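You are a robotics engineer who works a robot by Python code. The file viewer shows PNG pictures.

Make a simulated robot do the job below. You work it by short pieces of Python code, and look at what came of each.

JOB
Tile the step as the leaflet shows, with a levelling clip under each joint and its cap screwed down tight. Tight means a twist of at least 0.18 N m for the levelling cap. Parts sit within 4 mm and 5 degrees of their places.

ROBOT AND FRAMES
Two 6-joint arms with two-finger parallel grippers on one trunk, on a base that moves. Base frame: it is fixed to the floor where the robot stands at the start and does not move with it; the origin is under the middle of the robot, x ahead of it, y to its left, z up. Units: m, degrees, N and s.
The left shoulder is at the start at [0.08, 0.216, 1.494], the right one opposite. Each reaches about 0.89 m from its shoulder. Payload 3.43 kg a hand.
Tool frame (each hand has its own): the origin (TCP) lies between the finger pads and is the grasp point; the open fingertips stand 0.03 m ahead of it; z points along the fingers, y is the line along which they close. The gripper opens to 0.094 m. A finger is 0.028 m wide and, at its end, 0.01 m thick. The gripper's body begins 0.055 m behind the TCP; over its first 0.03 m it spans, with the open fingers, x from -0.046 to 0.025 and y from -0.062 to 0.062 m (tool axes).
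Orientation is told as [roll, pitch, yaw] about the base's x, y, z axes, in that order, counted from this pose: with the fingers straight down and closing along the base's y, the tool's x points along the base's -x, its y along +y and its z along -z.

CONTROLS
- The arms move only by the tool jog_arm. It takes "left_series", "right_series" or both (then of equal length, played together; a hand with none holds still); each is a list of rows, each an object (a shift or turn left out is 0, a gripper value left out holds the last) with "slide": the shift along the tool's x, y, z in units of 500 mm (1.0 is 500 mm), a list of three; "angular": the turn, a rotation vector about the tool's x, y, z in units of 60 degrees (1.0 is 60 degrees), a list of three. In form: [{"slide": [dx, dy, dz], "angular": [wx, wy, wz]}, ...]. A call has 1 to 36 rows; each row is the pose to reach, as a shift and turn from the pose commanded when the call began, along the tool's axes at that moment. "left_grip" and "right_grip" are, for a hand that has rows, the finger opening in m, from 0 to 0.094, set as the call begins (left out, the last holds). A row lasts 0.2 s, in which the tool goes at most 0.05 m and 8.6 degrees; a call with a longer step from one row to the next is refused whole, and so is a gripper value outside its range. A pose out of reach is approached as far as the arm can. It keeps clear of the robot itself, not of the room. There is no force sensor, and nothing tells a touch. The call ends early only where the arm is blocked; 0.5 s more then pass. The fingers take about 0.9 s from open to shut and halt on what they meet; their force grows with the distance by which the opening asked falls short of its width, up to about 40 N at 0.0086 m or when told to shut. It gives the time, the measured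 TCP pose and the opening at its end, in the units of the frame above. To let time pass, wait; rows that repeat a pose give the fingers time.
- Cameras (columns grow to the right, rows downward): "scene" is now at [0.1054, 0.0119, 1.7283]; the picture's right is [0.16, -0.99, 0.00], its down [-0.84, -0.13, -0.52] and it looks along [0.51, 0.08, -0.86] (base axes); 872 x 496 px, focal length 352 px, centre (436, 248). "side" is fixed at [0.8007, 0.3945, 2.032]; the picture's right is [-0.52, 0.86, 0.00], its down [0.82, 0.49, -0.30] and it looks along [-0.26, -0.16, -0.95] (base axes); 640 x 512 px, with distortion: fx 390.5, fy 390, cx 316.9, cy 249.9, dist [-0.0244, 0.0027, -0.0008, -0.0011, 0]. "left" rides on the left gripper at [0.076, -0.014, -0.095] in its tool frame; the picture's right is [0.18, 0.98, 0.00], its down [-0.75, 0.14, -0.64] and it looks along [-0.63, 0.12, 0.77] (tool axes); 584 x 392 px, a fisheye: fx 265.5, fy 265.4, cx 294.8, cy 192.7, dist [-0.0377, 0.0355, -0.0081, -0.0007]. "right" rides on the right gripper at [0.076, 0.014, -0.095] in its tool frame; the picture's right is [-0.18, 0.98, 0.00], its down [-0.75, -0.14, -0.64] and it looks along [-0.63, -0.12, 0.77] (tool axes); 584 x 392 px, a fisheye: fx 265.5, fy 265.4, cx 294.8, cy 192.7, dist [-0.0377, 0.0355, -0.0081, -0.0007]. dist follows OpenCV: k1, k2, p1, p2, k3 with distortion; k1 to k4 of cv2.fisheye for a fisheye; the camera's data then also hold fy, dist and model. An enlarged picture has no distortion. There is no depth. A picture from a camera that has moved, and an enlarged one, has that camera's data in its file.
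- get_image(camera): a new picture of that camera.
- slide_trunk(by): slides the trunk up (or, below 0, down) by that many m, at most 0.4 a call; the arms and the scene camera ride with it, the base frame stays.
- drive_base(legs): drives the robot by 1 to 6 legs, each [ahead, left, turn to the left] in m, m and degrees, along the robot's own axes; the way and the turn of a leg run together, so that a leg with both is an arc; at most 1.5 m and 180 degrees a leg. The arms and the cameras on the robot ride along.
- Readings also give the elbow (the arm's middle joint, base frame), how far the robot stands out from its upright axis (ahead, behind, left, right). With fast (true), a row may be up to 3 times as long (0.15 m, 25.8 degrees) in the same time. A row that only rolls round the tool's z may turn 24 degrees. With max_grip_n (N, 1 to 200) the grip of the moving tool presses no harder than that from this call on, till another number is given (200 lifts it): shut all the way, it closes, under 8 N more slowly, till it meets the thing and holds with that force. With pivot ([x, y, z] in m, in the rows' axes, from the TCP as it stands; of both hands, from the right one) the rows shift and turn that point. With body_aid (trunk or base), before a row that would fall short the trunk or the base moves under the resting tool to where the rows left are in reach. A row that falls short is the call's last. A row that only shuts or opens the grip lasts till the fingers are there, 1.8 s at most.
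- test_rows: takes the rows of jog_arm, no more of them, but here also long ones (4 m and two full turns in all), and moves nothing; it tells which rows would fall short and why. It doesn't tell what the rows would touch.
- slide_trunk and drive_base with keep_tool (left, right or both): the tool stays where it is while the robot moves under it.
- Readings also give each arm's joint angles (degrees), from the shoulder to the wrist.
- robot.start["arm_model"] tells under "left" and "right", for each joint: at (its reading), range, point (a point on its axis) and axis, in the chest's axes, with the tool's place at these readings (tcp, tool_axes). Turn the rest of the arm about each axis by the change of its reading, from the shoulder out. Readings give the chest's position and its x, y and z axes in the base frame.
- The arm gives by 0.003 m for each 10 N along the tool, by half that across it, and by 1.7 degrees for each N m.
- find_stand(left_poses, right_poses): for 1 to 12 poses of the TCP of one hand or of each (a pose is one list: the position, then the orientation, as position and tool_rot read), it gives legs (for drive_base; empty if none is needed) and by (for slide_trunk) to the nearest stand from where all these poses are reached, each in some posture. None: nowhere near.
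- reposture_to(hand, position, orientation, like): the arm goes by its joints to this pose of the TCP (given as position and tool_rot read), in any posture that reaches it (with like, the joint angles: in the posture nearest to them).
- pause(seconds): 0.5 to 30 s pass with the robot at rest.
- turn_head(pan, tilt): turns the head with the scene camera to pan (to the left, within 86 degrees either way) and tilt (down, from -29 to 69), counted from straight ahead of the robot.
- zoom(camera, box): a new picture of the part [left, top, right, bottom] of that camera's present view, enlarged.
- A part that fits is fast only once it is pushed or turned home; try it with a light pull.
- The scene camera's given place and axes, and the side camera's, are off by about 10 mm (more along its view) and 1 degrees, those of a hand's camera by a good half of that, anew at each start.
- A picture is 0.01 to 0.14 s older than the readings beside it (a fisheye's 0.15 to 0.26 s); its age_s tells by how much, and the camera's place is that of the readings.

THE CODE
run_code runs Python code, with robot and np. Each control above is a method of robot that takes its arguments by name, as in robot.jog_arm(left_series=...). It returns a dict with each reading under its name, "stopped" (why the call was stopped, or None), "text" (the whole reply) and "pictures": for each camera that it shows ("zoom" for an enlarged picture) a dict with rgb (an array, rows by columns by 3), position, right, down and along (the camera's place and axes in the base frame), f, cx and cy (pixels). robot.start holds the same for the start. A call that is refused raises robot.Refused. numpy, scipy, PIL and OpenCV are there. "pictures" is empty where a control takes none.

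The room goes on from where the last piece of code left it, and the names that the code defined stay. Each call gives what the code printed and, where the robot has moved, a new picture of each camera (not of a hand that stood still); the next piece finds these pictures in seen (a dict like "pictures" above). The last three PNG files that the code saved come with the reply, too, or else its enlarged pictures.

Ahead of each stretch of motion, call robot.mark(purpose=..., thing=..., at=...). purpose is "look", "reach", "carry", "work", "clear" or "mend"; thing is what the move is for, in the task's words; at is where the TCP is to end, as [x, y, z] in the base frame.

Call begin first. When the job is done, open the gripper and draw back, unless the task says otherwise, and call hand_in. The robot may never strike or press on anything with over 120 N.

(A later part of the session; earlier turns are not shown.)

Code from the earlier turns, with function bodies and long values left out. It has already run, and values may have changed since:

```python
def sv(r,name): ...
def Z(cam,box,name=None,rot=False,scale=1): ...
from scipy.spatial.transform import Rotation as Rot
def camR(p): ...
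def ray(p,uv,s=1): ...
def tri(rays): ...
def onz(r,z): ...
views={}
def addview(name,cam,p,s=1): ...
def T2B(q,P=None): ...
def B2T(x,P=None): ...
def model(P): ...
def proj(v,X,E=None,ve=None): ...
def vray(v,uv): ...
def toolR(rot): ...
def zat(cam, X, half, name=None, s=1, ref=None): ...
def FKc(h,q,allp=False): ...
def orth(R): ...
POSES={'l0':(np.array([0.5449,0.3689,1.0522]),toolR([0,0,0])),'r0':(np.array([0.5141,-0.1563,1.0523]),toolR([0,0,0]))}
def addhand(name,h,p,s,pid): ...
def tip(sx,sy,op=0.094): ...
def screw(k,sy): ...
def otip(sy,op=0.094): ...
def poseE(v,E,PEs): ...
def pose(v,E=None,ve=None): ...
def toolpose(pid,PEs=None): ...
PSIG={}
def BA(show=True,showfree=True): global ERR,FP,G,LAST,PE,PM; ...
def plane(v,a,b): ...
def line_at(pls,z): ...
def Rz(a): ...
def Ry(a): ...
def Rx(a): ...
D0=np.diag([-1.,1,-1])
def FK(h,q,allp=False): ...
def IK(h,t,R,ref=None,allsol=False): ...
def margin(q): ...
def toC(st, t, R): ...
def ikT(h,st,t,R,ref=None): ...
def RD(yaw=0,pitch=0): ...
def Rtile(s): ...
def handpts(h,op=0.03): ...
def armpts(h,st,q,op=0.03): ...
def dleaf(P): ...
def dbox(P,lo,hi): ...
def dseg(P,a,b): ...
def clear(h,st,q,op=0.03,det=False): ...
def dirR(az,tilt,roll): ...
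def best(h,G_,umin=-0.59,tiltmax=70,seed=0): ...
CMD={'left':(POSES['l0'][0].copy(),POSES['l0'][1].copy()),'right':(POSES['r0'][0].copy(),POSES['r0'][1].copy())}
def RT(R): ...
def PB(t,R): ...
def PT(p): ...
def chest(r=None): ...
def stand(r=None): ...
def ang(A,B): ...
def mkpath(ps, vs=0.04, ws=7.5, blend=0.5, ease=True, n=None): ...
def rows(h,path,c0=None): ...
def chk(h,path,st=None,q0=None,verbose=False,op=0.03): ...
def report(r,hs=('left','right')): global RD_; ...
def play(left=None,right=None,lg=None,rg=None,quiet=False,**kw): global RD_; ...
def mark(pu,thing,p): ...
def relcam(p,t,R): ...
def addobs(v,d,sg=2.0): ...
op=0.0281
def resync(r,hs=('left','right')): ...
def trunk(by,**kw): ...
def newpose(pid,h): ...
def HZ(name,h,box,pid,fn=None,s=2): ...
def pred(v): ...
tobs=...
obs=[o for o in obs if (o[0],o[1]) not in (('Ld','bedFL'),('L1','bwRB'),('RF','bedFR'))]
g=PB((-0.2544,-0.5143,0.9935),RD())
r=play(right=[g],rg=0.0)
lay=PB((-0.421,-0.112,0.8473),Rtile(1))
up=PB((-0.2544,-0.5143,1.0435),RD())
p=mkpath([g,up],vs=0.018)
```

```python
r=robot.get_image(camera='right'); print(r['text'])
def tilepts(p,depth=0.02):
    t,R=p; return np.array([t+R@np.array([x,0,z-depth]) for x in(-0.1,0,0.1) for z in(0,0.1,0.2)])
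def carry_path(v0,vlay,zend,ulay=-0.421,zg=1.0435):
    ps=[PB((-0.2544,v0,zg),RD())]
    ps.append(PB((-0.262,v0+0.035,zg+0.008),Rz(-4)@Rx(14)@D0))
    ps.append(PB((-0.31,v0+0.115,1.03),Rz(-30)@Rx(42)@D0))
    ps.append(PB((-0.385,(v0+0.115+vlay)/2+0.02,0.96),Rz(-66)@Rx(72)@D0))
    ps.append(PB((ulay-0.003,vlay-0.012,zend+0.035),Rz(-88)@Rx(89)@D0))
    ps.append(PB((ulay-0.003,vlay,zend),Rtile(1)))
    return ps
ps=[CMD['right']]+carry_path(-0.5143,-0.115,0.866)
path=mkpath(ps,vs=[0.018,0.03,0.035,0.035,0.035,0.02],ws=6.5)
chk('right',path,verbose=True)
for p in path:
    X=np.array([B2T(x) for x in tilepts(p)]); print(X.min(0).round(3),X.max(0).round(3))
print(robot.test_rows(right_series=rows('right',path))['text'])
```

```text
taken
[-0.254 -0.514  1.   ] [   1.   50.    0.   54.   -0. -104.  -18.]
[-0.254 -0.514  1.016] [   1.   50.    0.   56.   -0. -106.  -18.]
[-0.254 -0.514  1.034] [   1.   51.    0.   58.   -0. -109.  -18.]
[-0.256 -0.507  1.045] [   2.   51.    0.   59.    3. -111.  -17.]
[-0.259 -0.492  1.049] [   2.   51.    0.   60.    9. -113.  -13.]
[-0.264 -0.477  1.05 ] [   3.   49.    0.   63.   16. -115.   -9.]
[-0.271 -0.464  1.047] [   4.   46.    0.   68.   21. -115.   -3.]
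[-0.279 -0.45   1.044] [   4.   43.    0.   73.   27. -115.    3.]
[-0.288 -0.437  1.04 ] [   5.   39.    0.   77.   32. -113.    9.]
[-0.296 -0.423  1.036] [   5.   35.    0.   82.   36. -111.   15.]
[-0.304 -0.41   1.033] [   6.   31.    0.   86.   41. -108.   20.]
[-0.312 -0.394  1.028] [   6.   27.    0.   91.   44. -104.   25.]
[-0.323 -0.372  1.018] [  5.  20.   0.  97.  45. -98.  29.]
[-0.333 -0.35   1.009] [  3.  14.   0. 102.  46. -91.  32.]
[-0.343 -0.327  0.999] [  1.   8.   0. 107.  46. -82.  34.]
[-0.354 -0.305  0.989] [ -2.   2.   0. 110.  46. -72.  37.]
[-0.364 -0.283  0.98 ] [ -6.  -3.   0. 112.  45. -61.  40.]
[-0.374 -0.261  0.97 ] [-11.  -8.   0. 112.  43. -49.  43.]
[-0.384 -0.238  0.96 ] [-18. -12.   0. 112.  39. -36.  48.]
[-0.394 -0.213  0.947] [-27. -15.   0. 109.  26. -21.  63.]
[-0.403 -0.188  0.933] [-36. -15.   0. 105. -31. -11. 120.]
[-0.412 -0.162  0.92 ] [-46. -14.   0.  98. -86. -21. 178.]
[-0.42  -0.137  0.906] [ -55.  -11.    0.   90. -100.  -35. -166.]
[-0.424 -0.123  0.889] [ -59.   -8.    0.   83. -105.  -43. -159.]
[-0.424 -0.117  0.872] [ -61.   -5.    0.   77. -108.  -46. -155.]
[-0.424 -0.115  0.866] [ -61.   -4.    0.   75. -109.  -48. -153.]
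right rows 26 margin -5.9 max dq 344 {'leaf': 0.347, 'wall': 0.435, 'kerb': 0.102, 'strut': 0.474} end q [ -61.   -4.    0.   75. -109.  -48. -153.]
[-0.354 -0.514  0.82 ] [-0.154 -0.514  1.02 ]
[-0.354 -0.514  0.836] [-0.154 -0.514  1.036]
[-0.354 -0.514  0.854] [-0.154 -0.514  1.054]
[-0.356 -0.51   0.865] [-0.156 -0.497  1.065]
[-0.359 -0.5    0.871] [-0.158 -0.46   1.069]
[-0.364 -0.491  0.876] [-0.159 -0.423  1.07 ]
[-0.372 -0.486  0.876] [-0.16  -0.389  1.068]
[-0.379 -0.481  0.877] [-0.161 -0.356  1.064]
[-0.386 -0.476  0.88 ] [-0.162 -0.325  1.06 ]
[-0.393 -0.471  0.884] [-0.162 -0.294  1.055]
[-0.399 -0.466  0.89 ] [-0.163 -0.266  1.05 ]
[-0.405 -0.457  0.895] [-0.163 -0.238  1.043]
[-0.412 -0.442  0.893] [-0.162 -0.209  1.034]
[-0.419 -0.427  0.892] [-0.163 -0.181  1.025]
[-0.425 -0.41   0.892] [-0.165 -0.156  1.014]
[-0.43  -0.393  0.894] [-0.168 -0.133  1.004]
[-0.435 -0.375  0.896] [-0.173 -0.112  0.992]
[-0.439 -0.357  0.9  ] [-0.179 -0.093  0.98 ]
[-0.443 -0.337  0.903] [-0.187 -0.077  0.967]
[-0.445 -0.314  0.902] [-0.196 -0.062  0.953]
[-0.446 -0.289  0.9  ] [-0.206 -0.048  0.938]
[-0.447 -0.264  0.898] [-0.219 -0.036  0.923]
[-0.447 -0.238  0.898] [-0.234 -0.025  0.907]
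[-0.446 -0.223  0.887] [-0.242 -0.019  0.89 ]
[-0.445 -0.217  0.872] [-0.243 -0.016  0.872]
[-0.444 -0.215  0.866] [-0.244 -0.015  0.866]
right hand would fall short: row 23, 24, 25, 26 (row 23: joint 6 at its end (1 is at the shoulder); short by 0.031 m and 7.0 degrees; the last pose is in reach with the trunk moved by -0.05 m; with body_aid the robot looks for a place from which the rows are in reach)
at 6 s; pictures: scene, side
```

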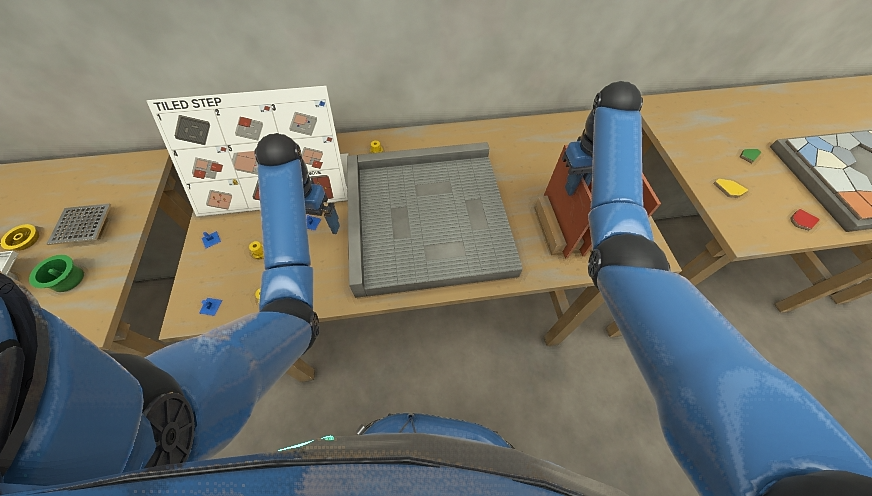

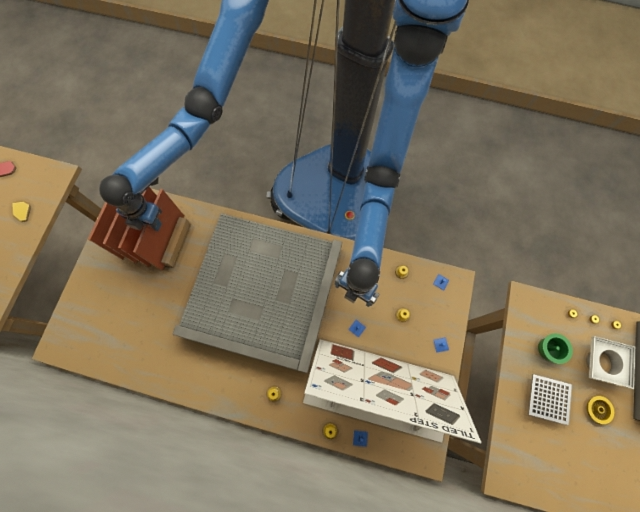

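```python
def Rf(th,ph): return Rz(th)@Rx(-ph)@D0
RL=Rf(90,90)
def carry_path(v0,vlay,zend,ulay=-0.424,zg=1.0435):
    vm=lambda f:v0+(vlay-v0)*f
    return [PB((-0.2544,v0,zg),RD()),PB((-0.25,v0+0.075,zg+0.004),Rf(24,0)),PB((-0.275,vm(0.43),zg-0.005),Rf(58,18)),PB((-0.36,vm(0.77),0.985),Rf(84,52)),PB((ulay+0.004,vm(0.97),zend+0.04),Rf(90,84)),PB((ulay,vlay,zend),RL)]
def tchk(path,depth=0.02,obst=()):
    lo=9;cl=9
    for t,R in path:
        X=np.array([B2T(t+R@np.array([x,0,z-depth])) for x in np.linspace(-0.1,0.1,11) for z in np.linspace(0,0.2,11)])
        d={'bed':dbox(X,(-0.383,-0.383,0),(0,0,0.8435)).min(),'kerb':dbox(X,(-0.383,0,0),(0.03,0.029,0.872)).min(),'rack':dbox(X,(-0.334,-0.69,0),(-0.174,-0.484,0.849)).min()}
        for i,(a,b) in enumerate(obst): d['o%d'%i]=dbox(X,a,b).min()
        print({k:round(float(v)-0.004,3) for k,v in d.items()})
ps=[CMD['right']]+carry_path(-0.5143,-0.115,0.866)
path=mkpath(ps,vs=[0.018,0.03,0.035,0.035,0.035,0.02],ws=6.5)
chk('right',path,verbose=True); tchk(path,obst=[((-0.355,-0.564,0),(-0.154,-0.556,1.012))])
print(robot.test_rows(right_series=rows('right',path))['text'])
```

```text
[-0.254 -0.514  1.   ] [   1.   50.    0.   54.   -0. -104.  -18.]
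[-0.254 -0.514  1.016] [   1.   50.    0.   56.   -0. -106.  -18.]
[-0.254 -0.514  1.033] [   1.   51.    0.   58.   -0. -109.  -18.]
[-0.254 -0.506  1.044] [   1.   51.    0.   60.   -0. -111.  -20.]
[-0.253 -0.486  1.045] [  -1.   50.    0.   62.   -0. -112.  -25.]
[-0.252 -0.466  1.046] [  -3.   49.    0.   63.   -0. -113.  -29.]
[-0.251 -0.446  1.047] [  -5.   49.    0.   65.   -0. -113.  -34.]
[-0.253 -0.429  1.047] [  -7.   47.    0.   69.   -1. -114.  -38.]
[-0.257 -0.413  1.045] [  -9.   44.    0.   74.   -3. -114.  -42.]
[-0.261 -0.396  1.044] [ -11.   41.    0.   78.   -5. -113.  -47.]
[-0.265 -0.38   1.042] [ -13.   39.    0.   83.   -7. -112.  -51.]
[-0.269 -0.364  1.041] [ -15.   36.    0.   86.   -8. -111.  -55.]
[-0.274 -0.348  1.039] [ -18.   34.    0.   90.  -10. -109.  -60.]
[-0.283 -0.329  1.033] [ -20.   29.    0.   95.  -11. -106.  -62.]
[-0.296 -0.309  1.025] [ -23.   24.    0.  101.  -13. -101.  -63.]
[-0.309 -0.289  1.017] [-26.  19.   0. 106. -14. -96. -64.]
[-0.322 -0.268  1.009] [-29.  14.   0. 109. -16. -90. -64.]
[-0.334 -0.248  1.001] [-32.  10.   0. 112. -18. -83. -64.]
[-0.347 -0.228  0.993] [-36.   5.   0. 114. -21. -76. -64.]
[-0.36  -0.208  0.984] [-39.   1.   0. 114. -24. -69. -62.]
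[-0.372 -0.192  0.97 ] [-43.  -3.   0. 113. -31. -59. -55.]
[-0.383 -0.176  0.954] [-47.  -6.   0. 109. -40. -51. -45.]
[-0.395 -0.16   0.939] [-51.  -8.   0. 105. -53. -44. -32.]
[-0.407 -0.145  0.923] [-55.  -9.   0.  99. -70. -41. -15.]
[-0.418 -0.13   0.908] [-58.  -9.   0.  92. -87. -41.   2.]
[-0.422 -0.122  0.89 ] [-60.  -7.   0.  85. -98. -44.  14.]
[-0.423 -0.117  0.872] [ -61.   -5.    0.   78. -106.  -46.   24.]
[-0.424 -0.115  0.866] [ -61.   -4.    0.   75. -109.  -48.   27.]
right rows 28 margin 1.3 max dq 17 {'leaf': 0.347, 'wall': 0.431, 'kerb': 0.102, 'strut': 0.461} end q [ -61.   -4.    0.   75. -109.  -48.   27.]
{'bed': 0.127, 'kerb': 0.51, 'rack': -0.004, 'o0': 0.038}
{'bed': 0.127, 'kerb': 0.51, 'rack': -0.004, 'o0': 0.038}
{'bed': 0.128, 'kerb': 0.51, 'rack': 0.0, 'o0': 0.038}
{'bed': 0.115, 'kerb': 0.497, 'rack': 0.011, 'o0': 0.042}
{'bed': 0.086, 'kerb': 0.466, 'rack': 0.012, 'o0': 0.05}
{'bed': 0.057, 'kerb': 0.435, 'rack': 0.013, 'o0': 0.059}
{'bed': 0.031, 'kerb': 0.405, 'rack': 0.016, 'o0': 0.069}
{'bed': 0.02, 'kerb': 0.382, 'rack': 0.013, 'o0': 0.072}
{'bed': 0.02, 'kerb': 0.364, 'rack': 0.012, 'o0': 0.073}
{'bed': 0.019, 'kerb': 0.344, 'rack': 0.012, 'o0': 0.076}
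{'bed': 0.019, 'kerb': 0.325, 'rack': 0.014, 'o0': 0.08}
{'bed': 0.019, 'kerb': 0.305, 'rack': 0.019, 'o0': 0.085}
{'bed': 0.019, 'kerb': 0.285, 'rack': 0.026, 'o0': 0.092}
{'bed': 0.018, 'kerb': 0.263, 'rack': 0.036, 'o0': 0.105}
{'bed': 0.016, 'kerb': 0.24, 'rack': 0.051, 'o0': 0.122}
{'bed': 0.014, 'kerb': 0.217, 'rack': 0.069, 'o0': 0.14}
{'bed': 0.015, 'kerb': 0.193, 'rack': 0.089, 'o0': 0.16}
{'bed': 0.017, 'kerb': 0.168, 'rack': 0.111, 'o0': 0.182}
{'bed': 0.021, 'kerb': 0.144, 'rack': 0.135, 'o0': 0.205}
{'bed': 0.026, 'kerb': 0.119, 'rack': 0.159, 'o0': 0.229}
{'bed': 0.027, 'kerb': 0.1, 'rack': 0.178, 'o0': 0.248}
{'bed': 0.028, 'kerb': 0.082, 'rack': 0.196, 'o0': 0.266}
{'bed': 0.031, 'kerb': 0.064, 'rack': 0.215, 'o0': 0.285}
{'bed': 0.035, 'kerb': 0.046, 'rack': 0.234, 'o0': 0.304}
{'bed': 0.038, 'kerb': 0.029, 'rack': 0.252, 'o0': 0.321}
{'bed': 0.031, 'kerb': 0.019, 'rack': 0.26, 'o0': 0.33}
{'bed': 0.022, 'kerb': 0.013, 'rack': 0.264, 'o0': 0.335}
{'bed': 0.018, 'kerb': 0.011, 'rack': 0.266, 'o0': 0.337}
right hand would fall short: row 28 (row 28: the arm would meet the robot's body; short by 0.01 m and 1.0 degrees; the last pose is in reach with the trunk moved by -0.05 m; with body_aid the robot looks for a place from which the rows are in reach)
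at 6 s; pictures: scene, side
```

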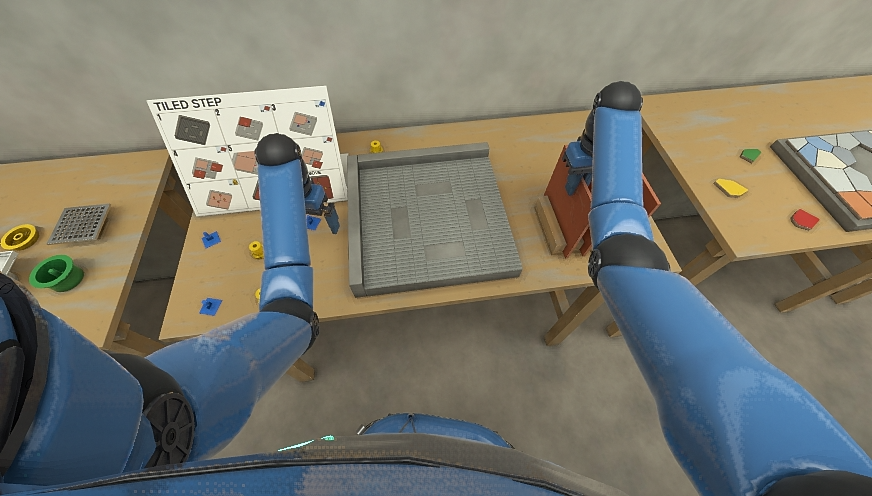

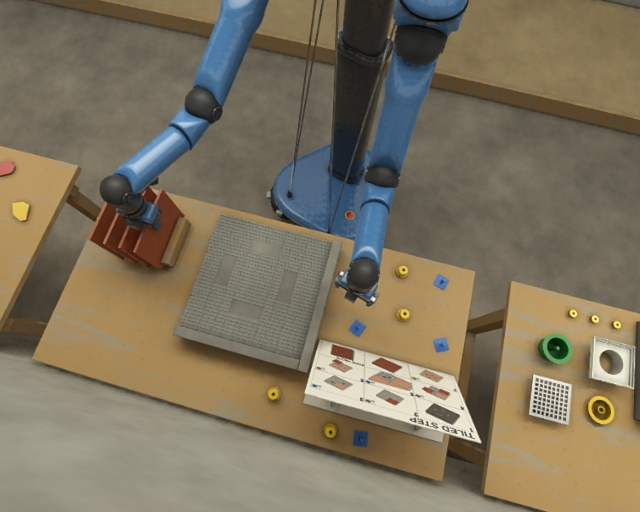

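```python
for vl in(-0.13,-0.15,-0.17,-0.19,-0.21):
    ps=[CMD['right']]+carry_path(-0.5143,vl,0.866)+[PB((-0.421,vl,0.845),RL),PB((-0.45,vl,0.845),RL),PB((-0.485,vl,0.845),RL)]
    path=mkpath(ps,vs=0.045,ws=8,ease=False)
    print(vl,len(path),robot.test_rows(right_series=rows('right',path))['text'])
```

```text
-0.13 22 right hand would fall short: row 22 (row 22: the arm would meet the robot's body; short by 0.039 m and 0.0 degrees; no clear posture reaches the last pose from here; it does with the base 0.0 m ahead and 0.1 to the left; it does with the tool turned by [-3.0, 10.0, 11.0] degrees about the base axes; with body_aid the robot looks for a place from which the rows are in reach)
-0.15 22 right hand would fall short: row 22 (row 22: the arm would meet the robot's body; short by 0.019 m and 0.0 degrees; no clear posture reaches the last pose from here; it does with the base 0.0 m ahead and 0.1 to the left; it does with the tool turned by [-3.0, 10.0, 11.0] degrees about the base axes; with body_aid the robot looks for a place from which the rows are in reach)
-0.17 22 every row is in reach
-0.19 22 every row is in reach
-0.21 22 every row is in reach
at 6 s; pictures: scene, side
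```

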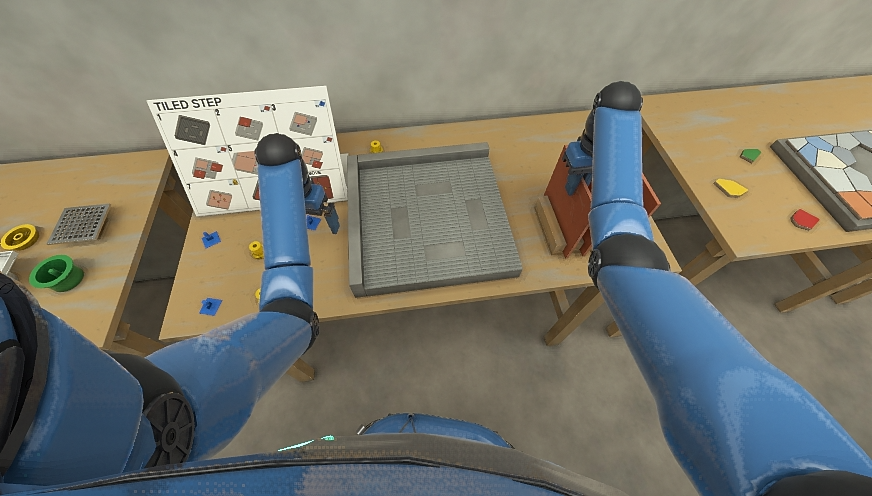

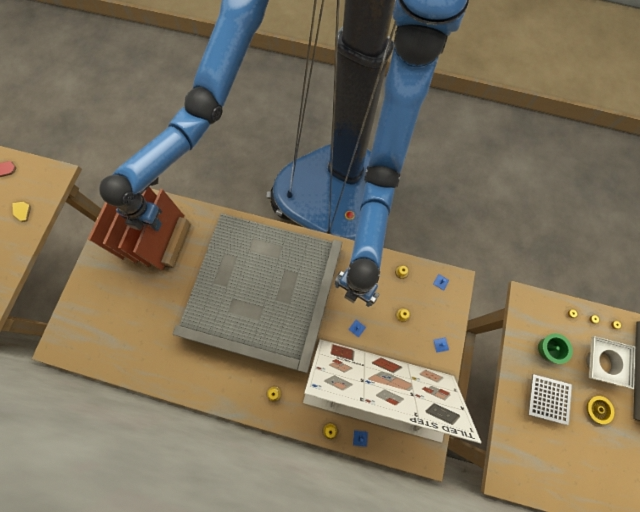

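```python
ps=[CMD['right']]+carry_path(-0.5143,-0.138,0.874,zg=1.047)
path=mkpath(ps,vs=[0.018,0.03,0.035,0.035,0.035,0.02],ws=6.5)
chk('right',path); tr=robot.test_rows(right_series=rows('right',path))['text']; print(tr)
mark('carry','tile',PB((-0.421,-0.138,0.8473),RL))
if tr.startswith('every'):
    r=play(right=path)
    HZ('Rf','right',[130,20,450,260],'r4','a.png'); pred('Rf')
    def FZ(name,cam,box,fn=None,s=None,pid=None):
        s=s or (2 if cam=='side' else 1.6)
        p=Z(cam,box,fn,False,s); addview(name,cam,p,s); views[name]['pid']=pid; return p
    FZ('D7','side',[200,170,350,310],'b.png'); FZ('S6','scene',[330,190,530,400],'c.png',pid='s1')
```

```text
right rows 28 margin 0.8 max dq 19 {'leaf': 0.358, 'wall': 0.431, 'kerb': 0.125, 'strut': 0.473} end q [ -58.   -7.    0.   80. -109.  -44.   26.]
every row is in reach
right cmdT [-0.424 -0.138  0.874] read-cmd [ 1.1 -0.1 -4.6] rot [-0.1   0.9   0.32] fk-cmd [ 2.5 -1.2 -3.6] [-0.1   0.9   0.21] open 0.0121 q [-57.6, -7.3, 0.0, 79.6, -108.4, -43.3, 25.2]
t 12.3 stand [ -0.8535  -0.095  -16.783    1.3694]
Rf {'bedFL': (746, 1010), 'corner': (663, 580), 'botFL': (872, 1038), 'lwFL': (676, 1060), 'lwFR': (666, 1020), 'lwBL': (632, 605), 'lwBR': (626, 573), 'wcorner': (627, 587), 'pB_BL': (636, 371), 'pB_BR': (600, 122), 'pB_FL': (640, 385), 'pB_FR': (601, 110), 'pF_BL': (665, 474), 'pF_BR': (606, 17), 'pF_FL': (678, 517), 'pL_BL': (665, 551), 'pL_BR': (653, 466), 'pL_FL': (683, 636), 'pL_FR': (670, 535), 'seam3': (702, 602), 'seam4': (715, 721), 'seam5': (729, 849), 'c1a': (767, 840), 'c1b': (765, 860), 'c1c': (755, 813), 'c1d': (756, 791), 'c2a': (778, 1030), 'c2b': (784, 1067), 'c2c': (776, 1043), 'c2d': (772, 1008), 'k2': (744, 1019), 'k3': (656, 469), 'k4': (679, 636), 'lbase': (704, 562), 'lfBL': (758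, 995), 'lfBR': (733, 662), 'lfTL': (540, 922), 'lfTR': (427, 635), 's1': (718, 832), 's2': (745, 1040)}
at 12 s; pictures: scene, right, side, a.png, b.png, c.png
```

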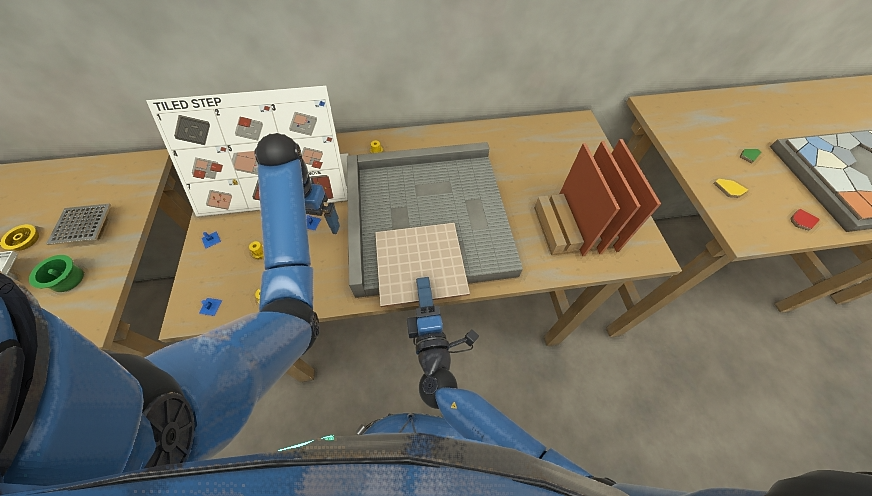

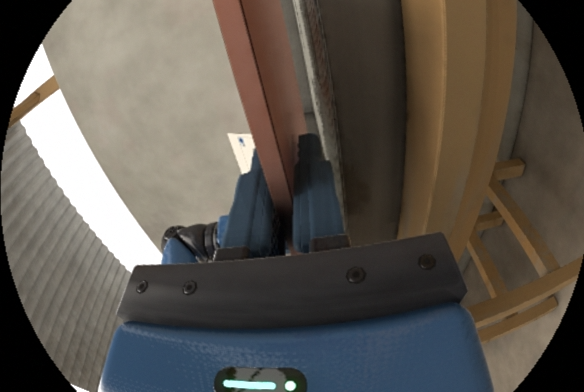

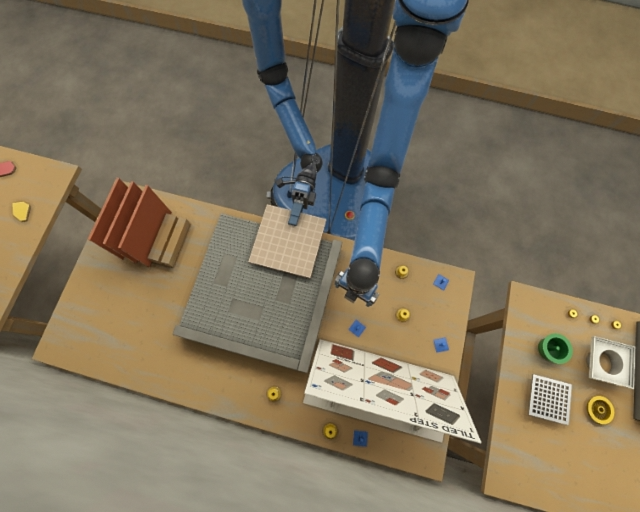

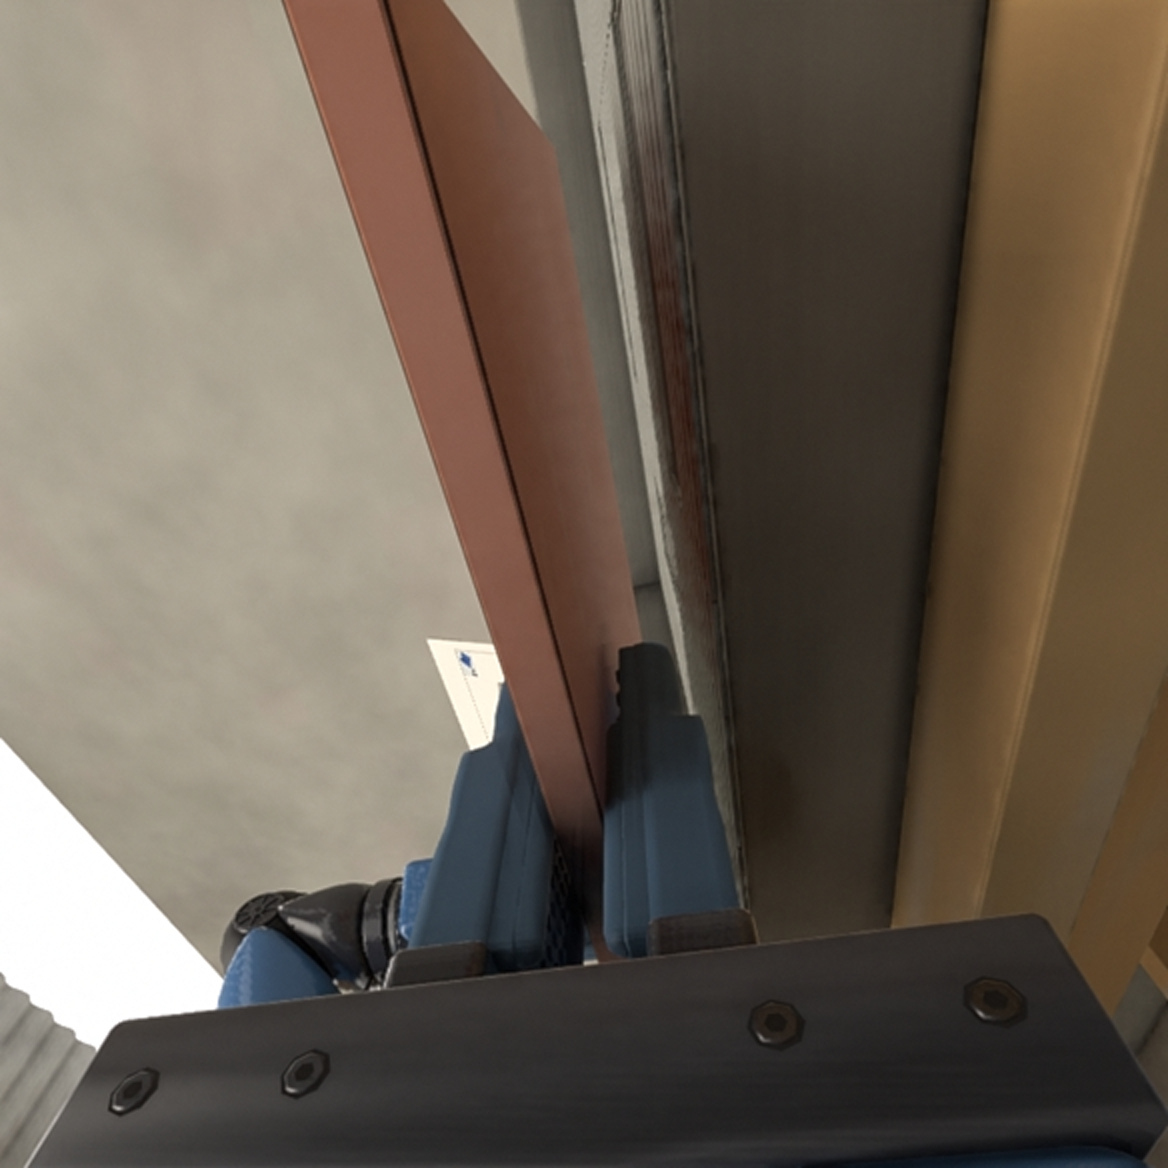

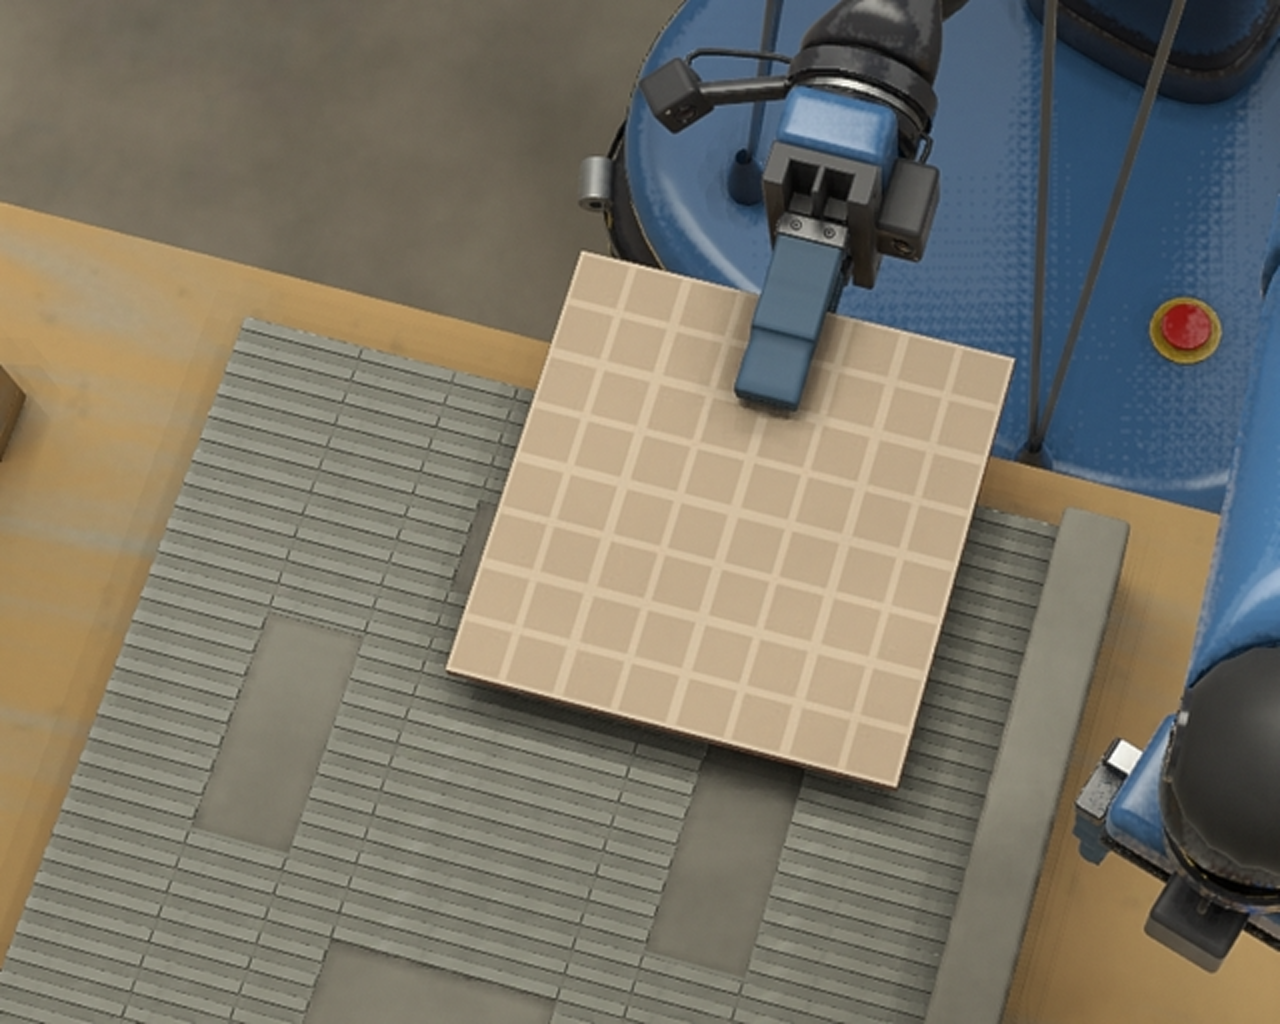

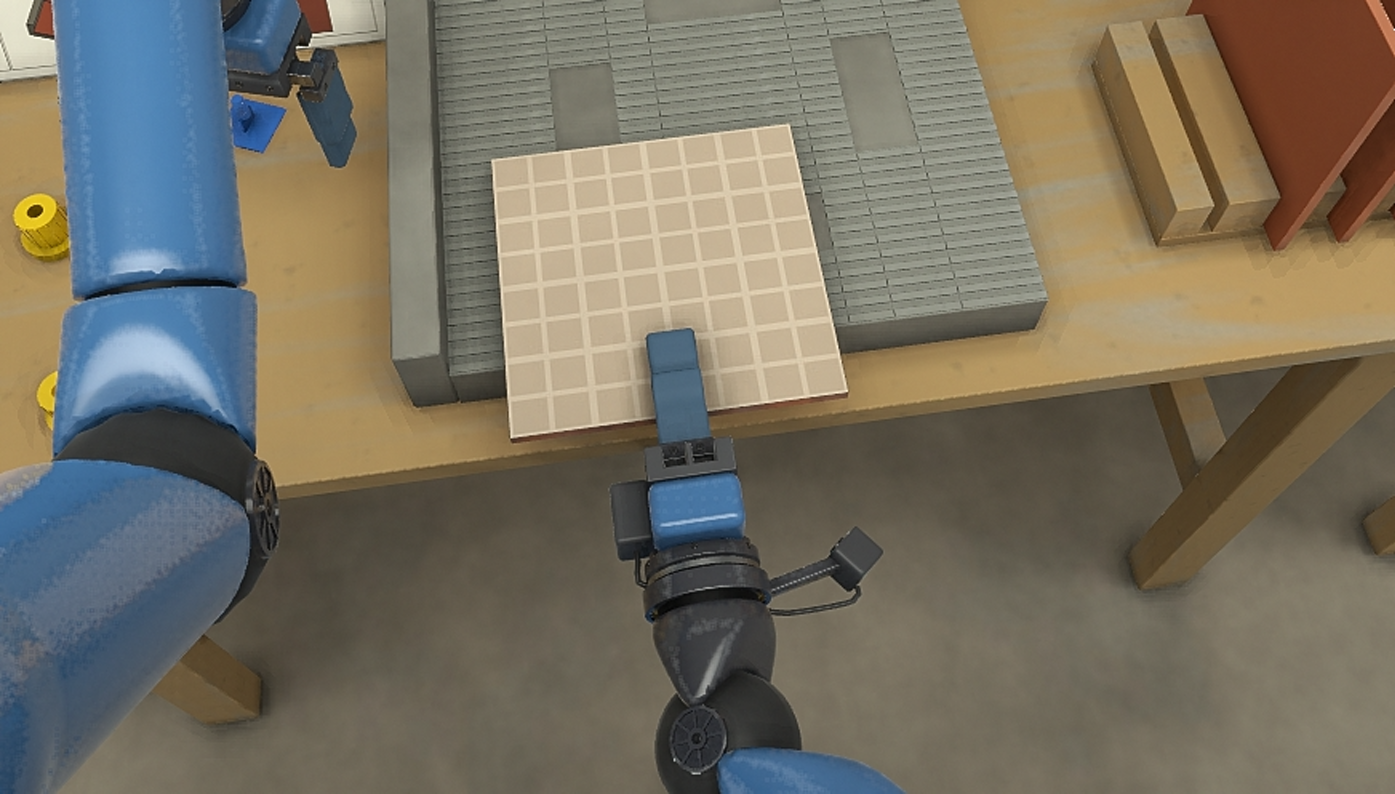

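```python
RU=Rtile(1)
def rollp(z,a,u=-0.424,v=-0.138): return PB((u,v,z),RL@Rz(a))
ps=[CMD['right']]+[rollp(z,a) for z,a in((0.905,-15),(0.945,-40),(0.966,-65),(0.971,-90),(0.966,-115),(0.945,-140),(0.905,-165),(0.874,-180))]
path=mkpath(ps,vs=0.03,ws=12)
chk('right',path,verbose=True); tchk(path)
print(max(ang(a[1],b[1]) for a,b in zip(path,path[1:])))
try: print(robot.test_rows(right_series=rows('right',path))['text'])
except robot.Refused as e: print(e)
```

```text
[-0.424 -0.138  0.882] [ -58.   -8.    0.   82. -107.  -44.   20.]
[-0.424 -0.138  0.903] [ -58.   -9.    0.   87. -103.  -43.    3.]
[-0.424 -0.138  0.923] [-58. -10.   0.  92. -99. -42. -13.]
[-0.424 -0.138  0.941] [-58. -11.   0.  96. -96. -42. -30.]
[-0.424 -0.138  0.953] [-58. -11.   0.  98. -94. -42. -45.]
[-0.424 -0.138  0.962] [-58. -11.   0. 100. -92. -42. -59.]
[-0.424 -0.138  0.968] [-58. -12.   0. 101. -91. -42. -72.]
[-0.424 -0.138  0.97 ] [-58. -12.   0. 101. -90. -42. -84.]
[-0.424 -0.138  0.97 ] [-58. -12.   0. 101. -90. -42. -96.]
[-0.424 -0.138  0.968] [ -58.  -12.    0.  101.  -91.  -42. -107.]
[-0.424 -0.138  0.962] [ -58.  -11.    0.  100.  -92.  -42. -117.]
[-0.424 -0.138  0.953] [ -58.  -11.    0.   98.  -94.  -42. -126.]
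[-0.424 -0.138  0.941] [ -58.  -11.    0.   96.  -96.  -42. -134.]
[-0.424 -0.138  0.923] [ -58.  -10.    0.   92.  -99.  -42. -141.]
[-0.424 -0.138  0.903] [ -58.   -9.    0.   87. -103.  -43. -147.]
[-0.424 -0.138  0.882] [ -58.   -8.    0.   82. -107.  -44. -153.]
[-0.424 -0.138  0.874] [ -58.   -7.    0.   80. -109.  -44. -154.]
right rows 17 margin 17.7 max dq 17 {'leaf': 0.358, 'wall': 0.622, 'kerb': 0.121, 'strut': 0.471} end q [ -58.   -7.    0.   80. -109.  -44. -154.]
{'bed': 0.028, 'kerb': 0.034, 'rack': 0.245}
{'bed': 0.031, 'kerb': 0.038, 'rack': 0.258}
{'bed': 0.031, 'kerb': 0.045, 'rack': 0.278}
{'bed': 0.032, 'kerb': 0.055, 'rack': 0.304}
{'bed': 0.029, 'kerb': 0.069, 'rack': 0.33}
{'bed': 0.027, 'kerb': 0.086, 'rack': 0.354}
{'bed': 0.025, 'kerb': 0.104, 'rack': 0.362}
{'bed': 0.023, 'kerb': 0.124, 'rack': 0.352}
{'bed': 0.023, 'kerb': 0.143, 'rack': 0.333}
{'bed': 0.025, 'kerb': 0.157, 'rack': 0.313}
{'bed': 0.027, 'kerb': 0.161, 'rack': 0.295}
{'bed': 0.029, 'kerb': 0.154, 'rack': 0.278}
{'bed': 0.032, 'kerb': 0.135, 'rack': 0.265}
{'bed': 0.031, 'kerb': 0.103, 'rack': 0.254}
{'bed': 0.031, 'kerb': 0.066, 'rack': 0.247}
{'bed': 0.028, 'kerb': 0.038, 'rack': 0.244}
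{'bed': 0.026, 'kerb': 0.034, 'rack': 0.243}
11.598187246289692
right hand would fall short: row 17 (row 17: joint 6 at its end (1 is at the shoulder); short by 0.002 m and 32.0 degrees; another posture of the arm reaches the last pose; with body_aid the robot looks for a place from which the rows are in reach)
at 12 s; pictures: scene, side
```

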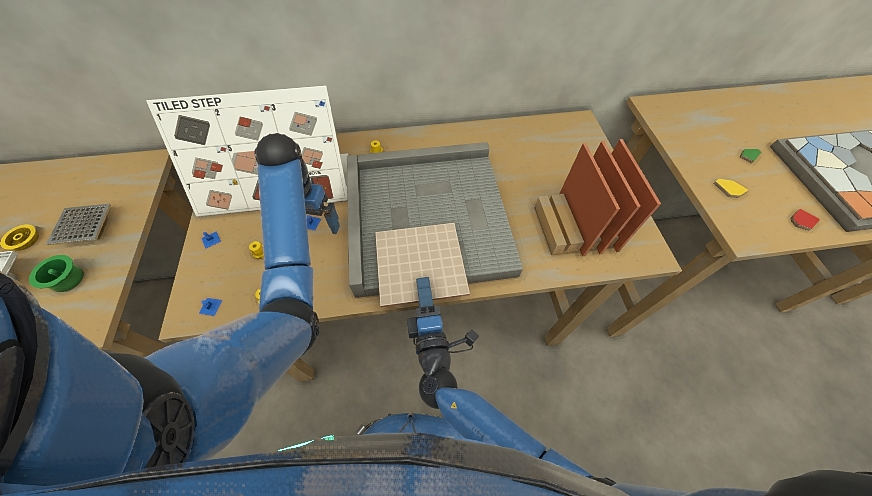

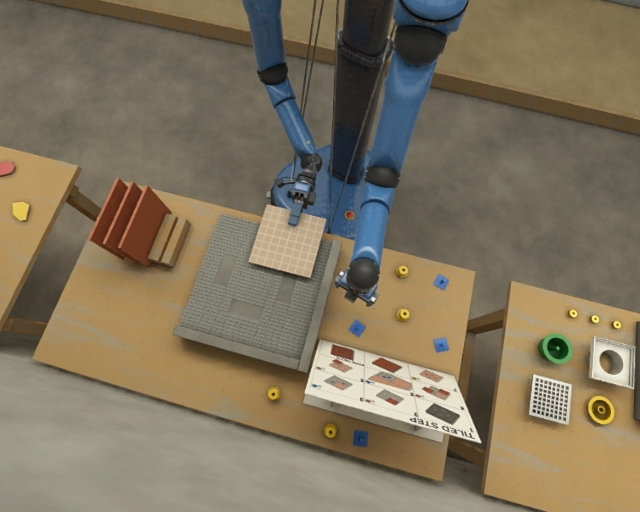

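```python
def rows(h,path,c0=None):
    t0,R0=c0 or CMD[h]; out=[]; prev=np.zeros(3)
    for t,R in path:
        w=Rot.from_matrix(R0.T@R).as_rotvec(); n=np.linalg.norm(w)
        if n>1e-6: w=min((w,w*(1-2*np.pi/n)),key=lambda x:np.linalg.norm(x-prev))
        prev=w; out.append({'slide':[float(x) for x in R0.T@(t-t0)/0.5],'angular':[float(x) for x in np.degrees(w)/60]})
    return out
def test(**k):
    t=robot.test_rows(**{h+'_series':rows(h,p) for h,p in k.items()})['text']; print(t); return t.startswith('every')
ps=[CMD['right']]+[rollp(z,a) for z,a in((0.902,-15),(0.94,-40),(0.961,-65),(0.966,-90),(0.961,-115),(0.94,-140),(0.902,-165),(0.872,-180))]
path=mkpath(ps,vs=0.03,ws=8.2); chk('right',path)
if test(right=path):
    mark('mend','tile',PB((-0.424,-0.138,0.872),RU))
    r=play(right=path)
    HZ('Rg','right',[130,20,450,260],'r5','a.png'); pred('Rg')
    FZ('D8','side',[200,170,350,310],'b.png'); FZ('S7','scene',[330,190,530,400],'c.png',pid='s1')
```

```text
right rows 24 margin 18.2 max dq 12 {'leaf': 0.358, 'wall': 0.622, 'kerb': 0.121, 'strut': 0.471} end q [ -58.   -7.    0.   79. -109.  -45. -154.]
every row is in reach
right cmdT [-0.424 -0.138  0.872] read-cmd [-0.7  0.4 -1.3] rot [ 0.   -0.1   0.02] fk-cmd [ 0.8 -1.5 -0.5] [-0.01 -0.13 -0.02] open 0.012 q [-57.9, -7.3, 0.0, 79.1, -109.9, -44.4, -153.3]
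t 18.2 stand [ -0.8534  -0.0948 -16.783    1.3694]
Rg {'bedFR': (647, 1153), 'corner': (506, 112), 'botFR': (552, 1161), 'lwBL': (548, 32), 'lwBR': (560, 105), 'bwRB': (658, 686), 'bwRF': (660, 702), 'wcorner': (557, 97), 'pB_BL': (564, 454), 'pB_BR': (598, 611), 'pB_FL': (560, 473), 'pB_FR': (597, 639), 'pF_BL': (536, 595), 'pF_BR': (592, 802), 'pF_FL': (525, 651), 'pF_FR': (591, 871), 'pL_BL': (517, 316), 'pL_BR': (542, 424), 'pL_FL': (486, 345), 'pL_FR': (522, 483), 'pR_BL': (606, 705), 'pR_BR': (619, 760), 'pR_FL': (606, 808), 'pR_FR': (621, 867), 'seam0': (625, 1093), 'seam1': (605, 1035), 'seam2': (587, 988), 'seam3': (504, 755), 'seam4': (465, 647), 'seam5': (389, 436), 'k3': (531, 237), 'lbase': (446, 70), 'rkBL': (661, 933), 'rkBLb': (602, 940), 'rkBR': (667, 952), 'rkFL': (676, 1140), 'rkFLb': (597, 1146), 'rkFR': (681, 1158), 't1far': (866, 913), 't2far': (864, 948), 't3far': (862, 980), 't4far': (859, 1010)}
at 18 s; pictures: scene, right, side, a.png, b.png, c.png
```

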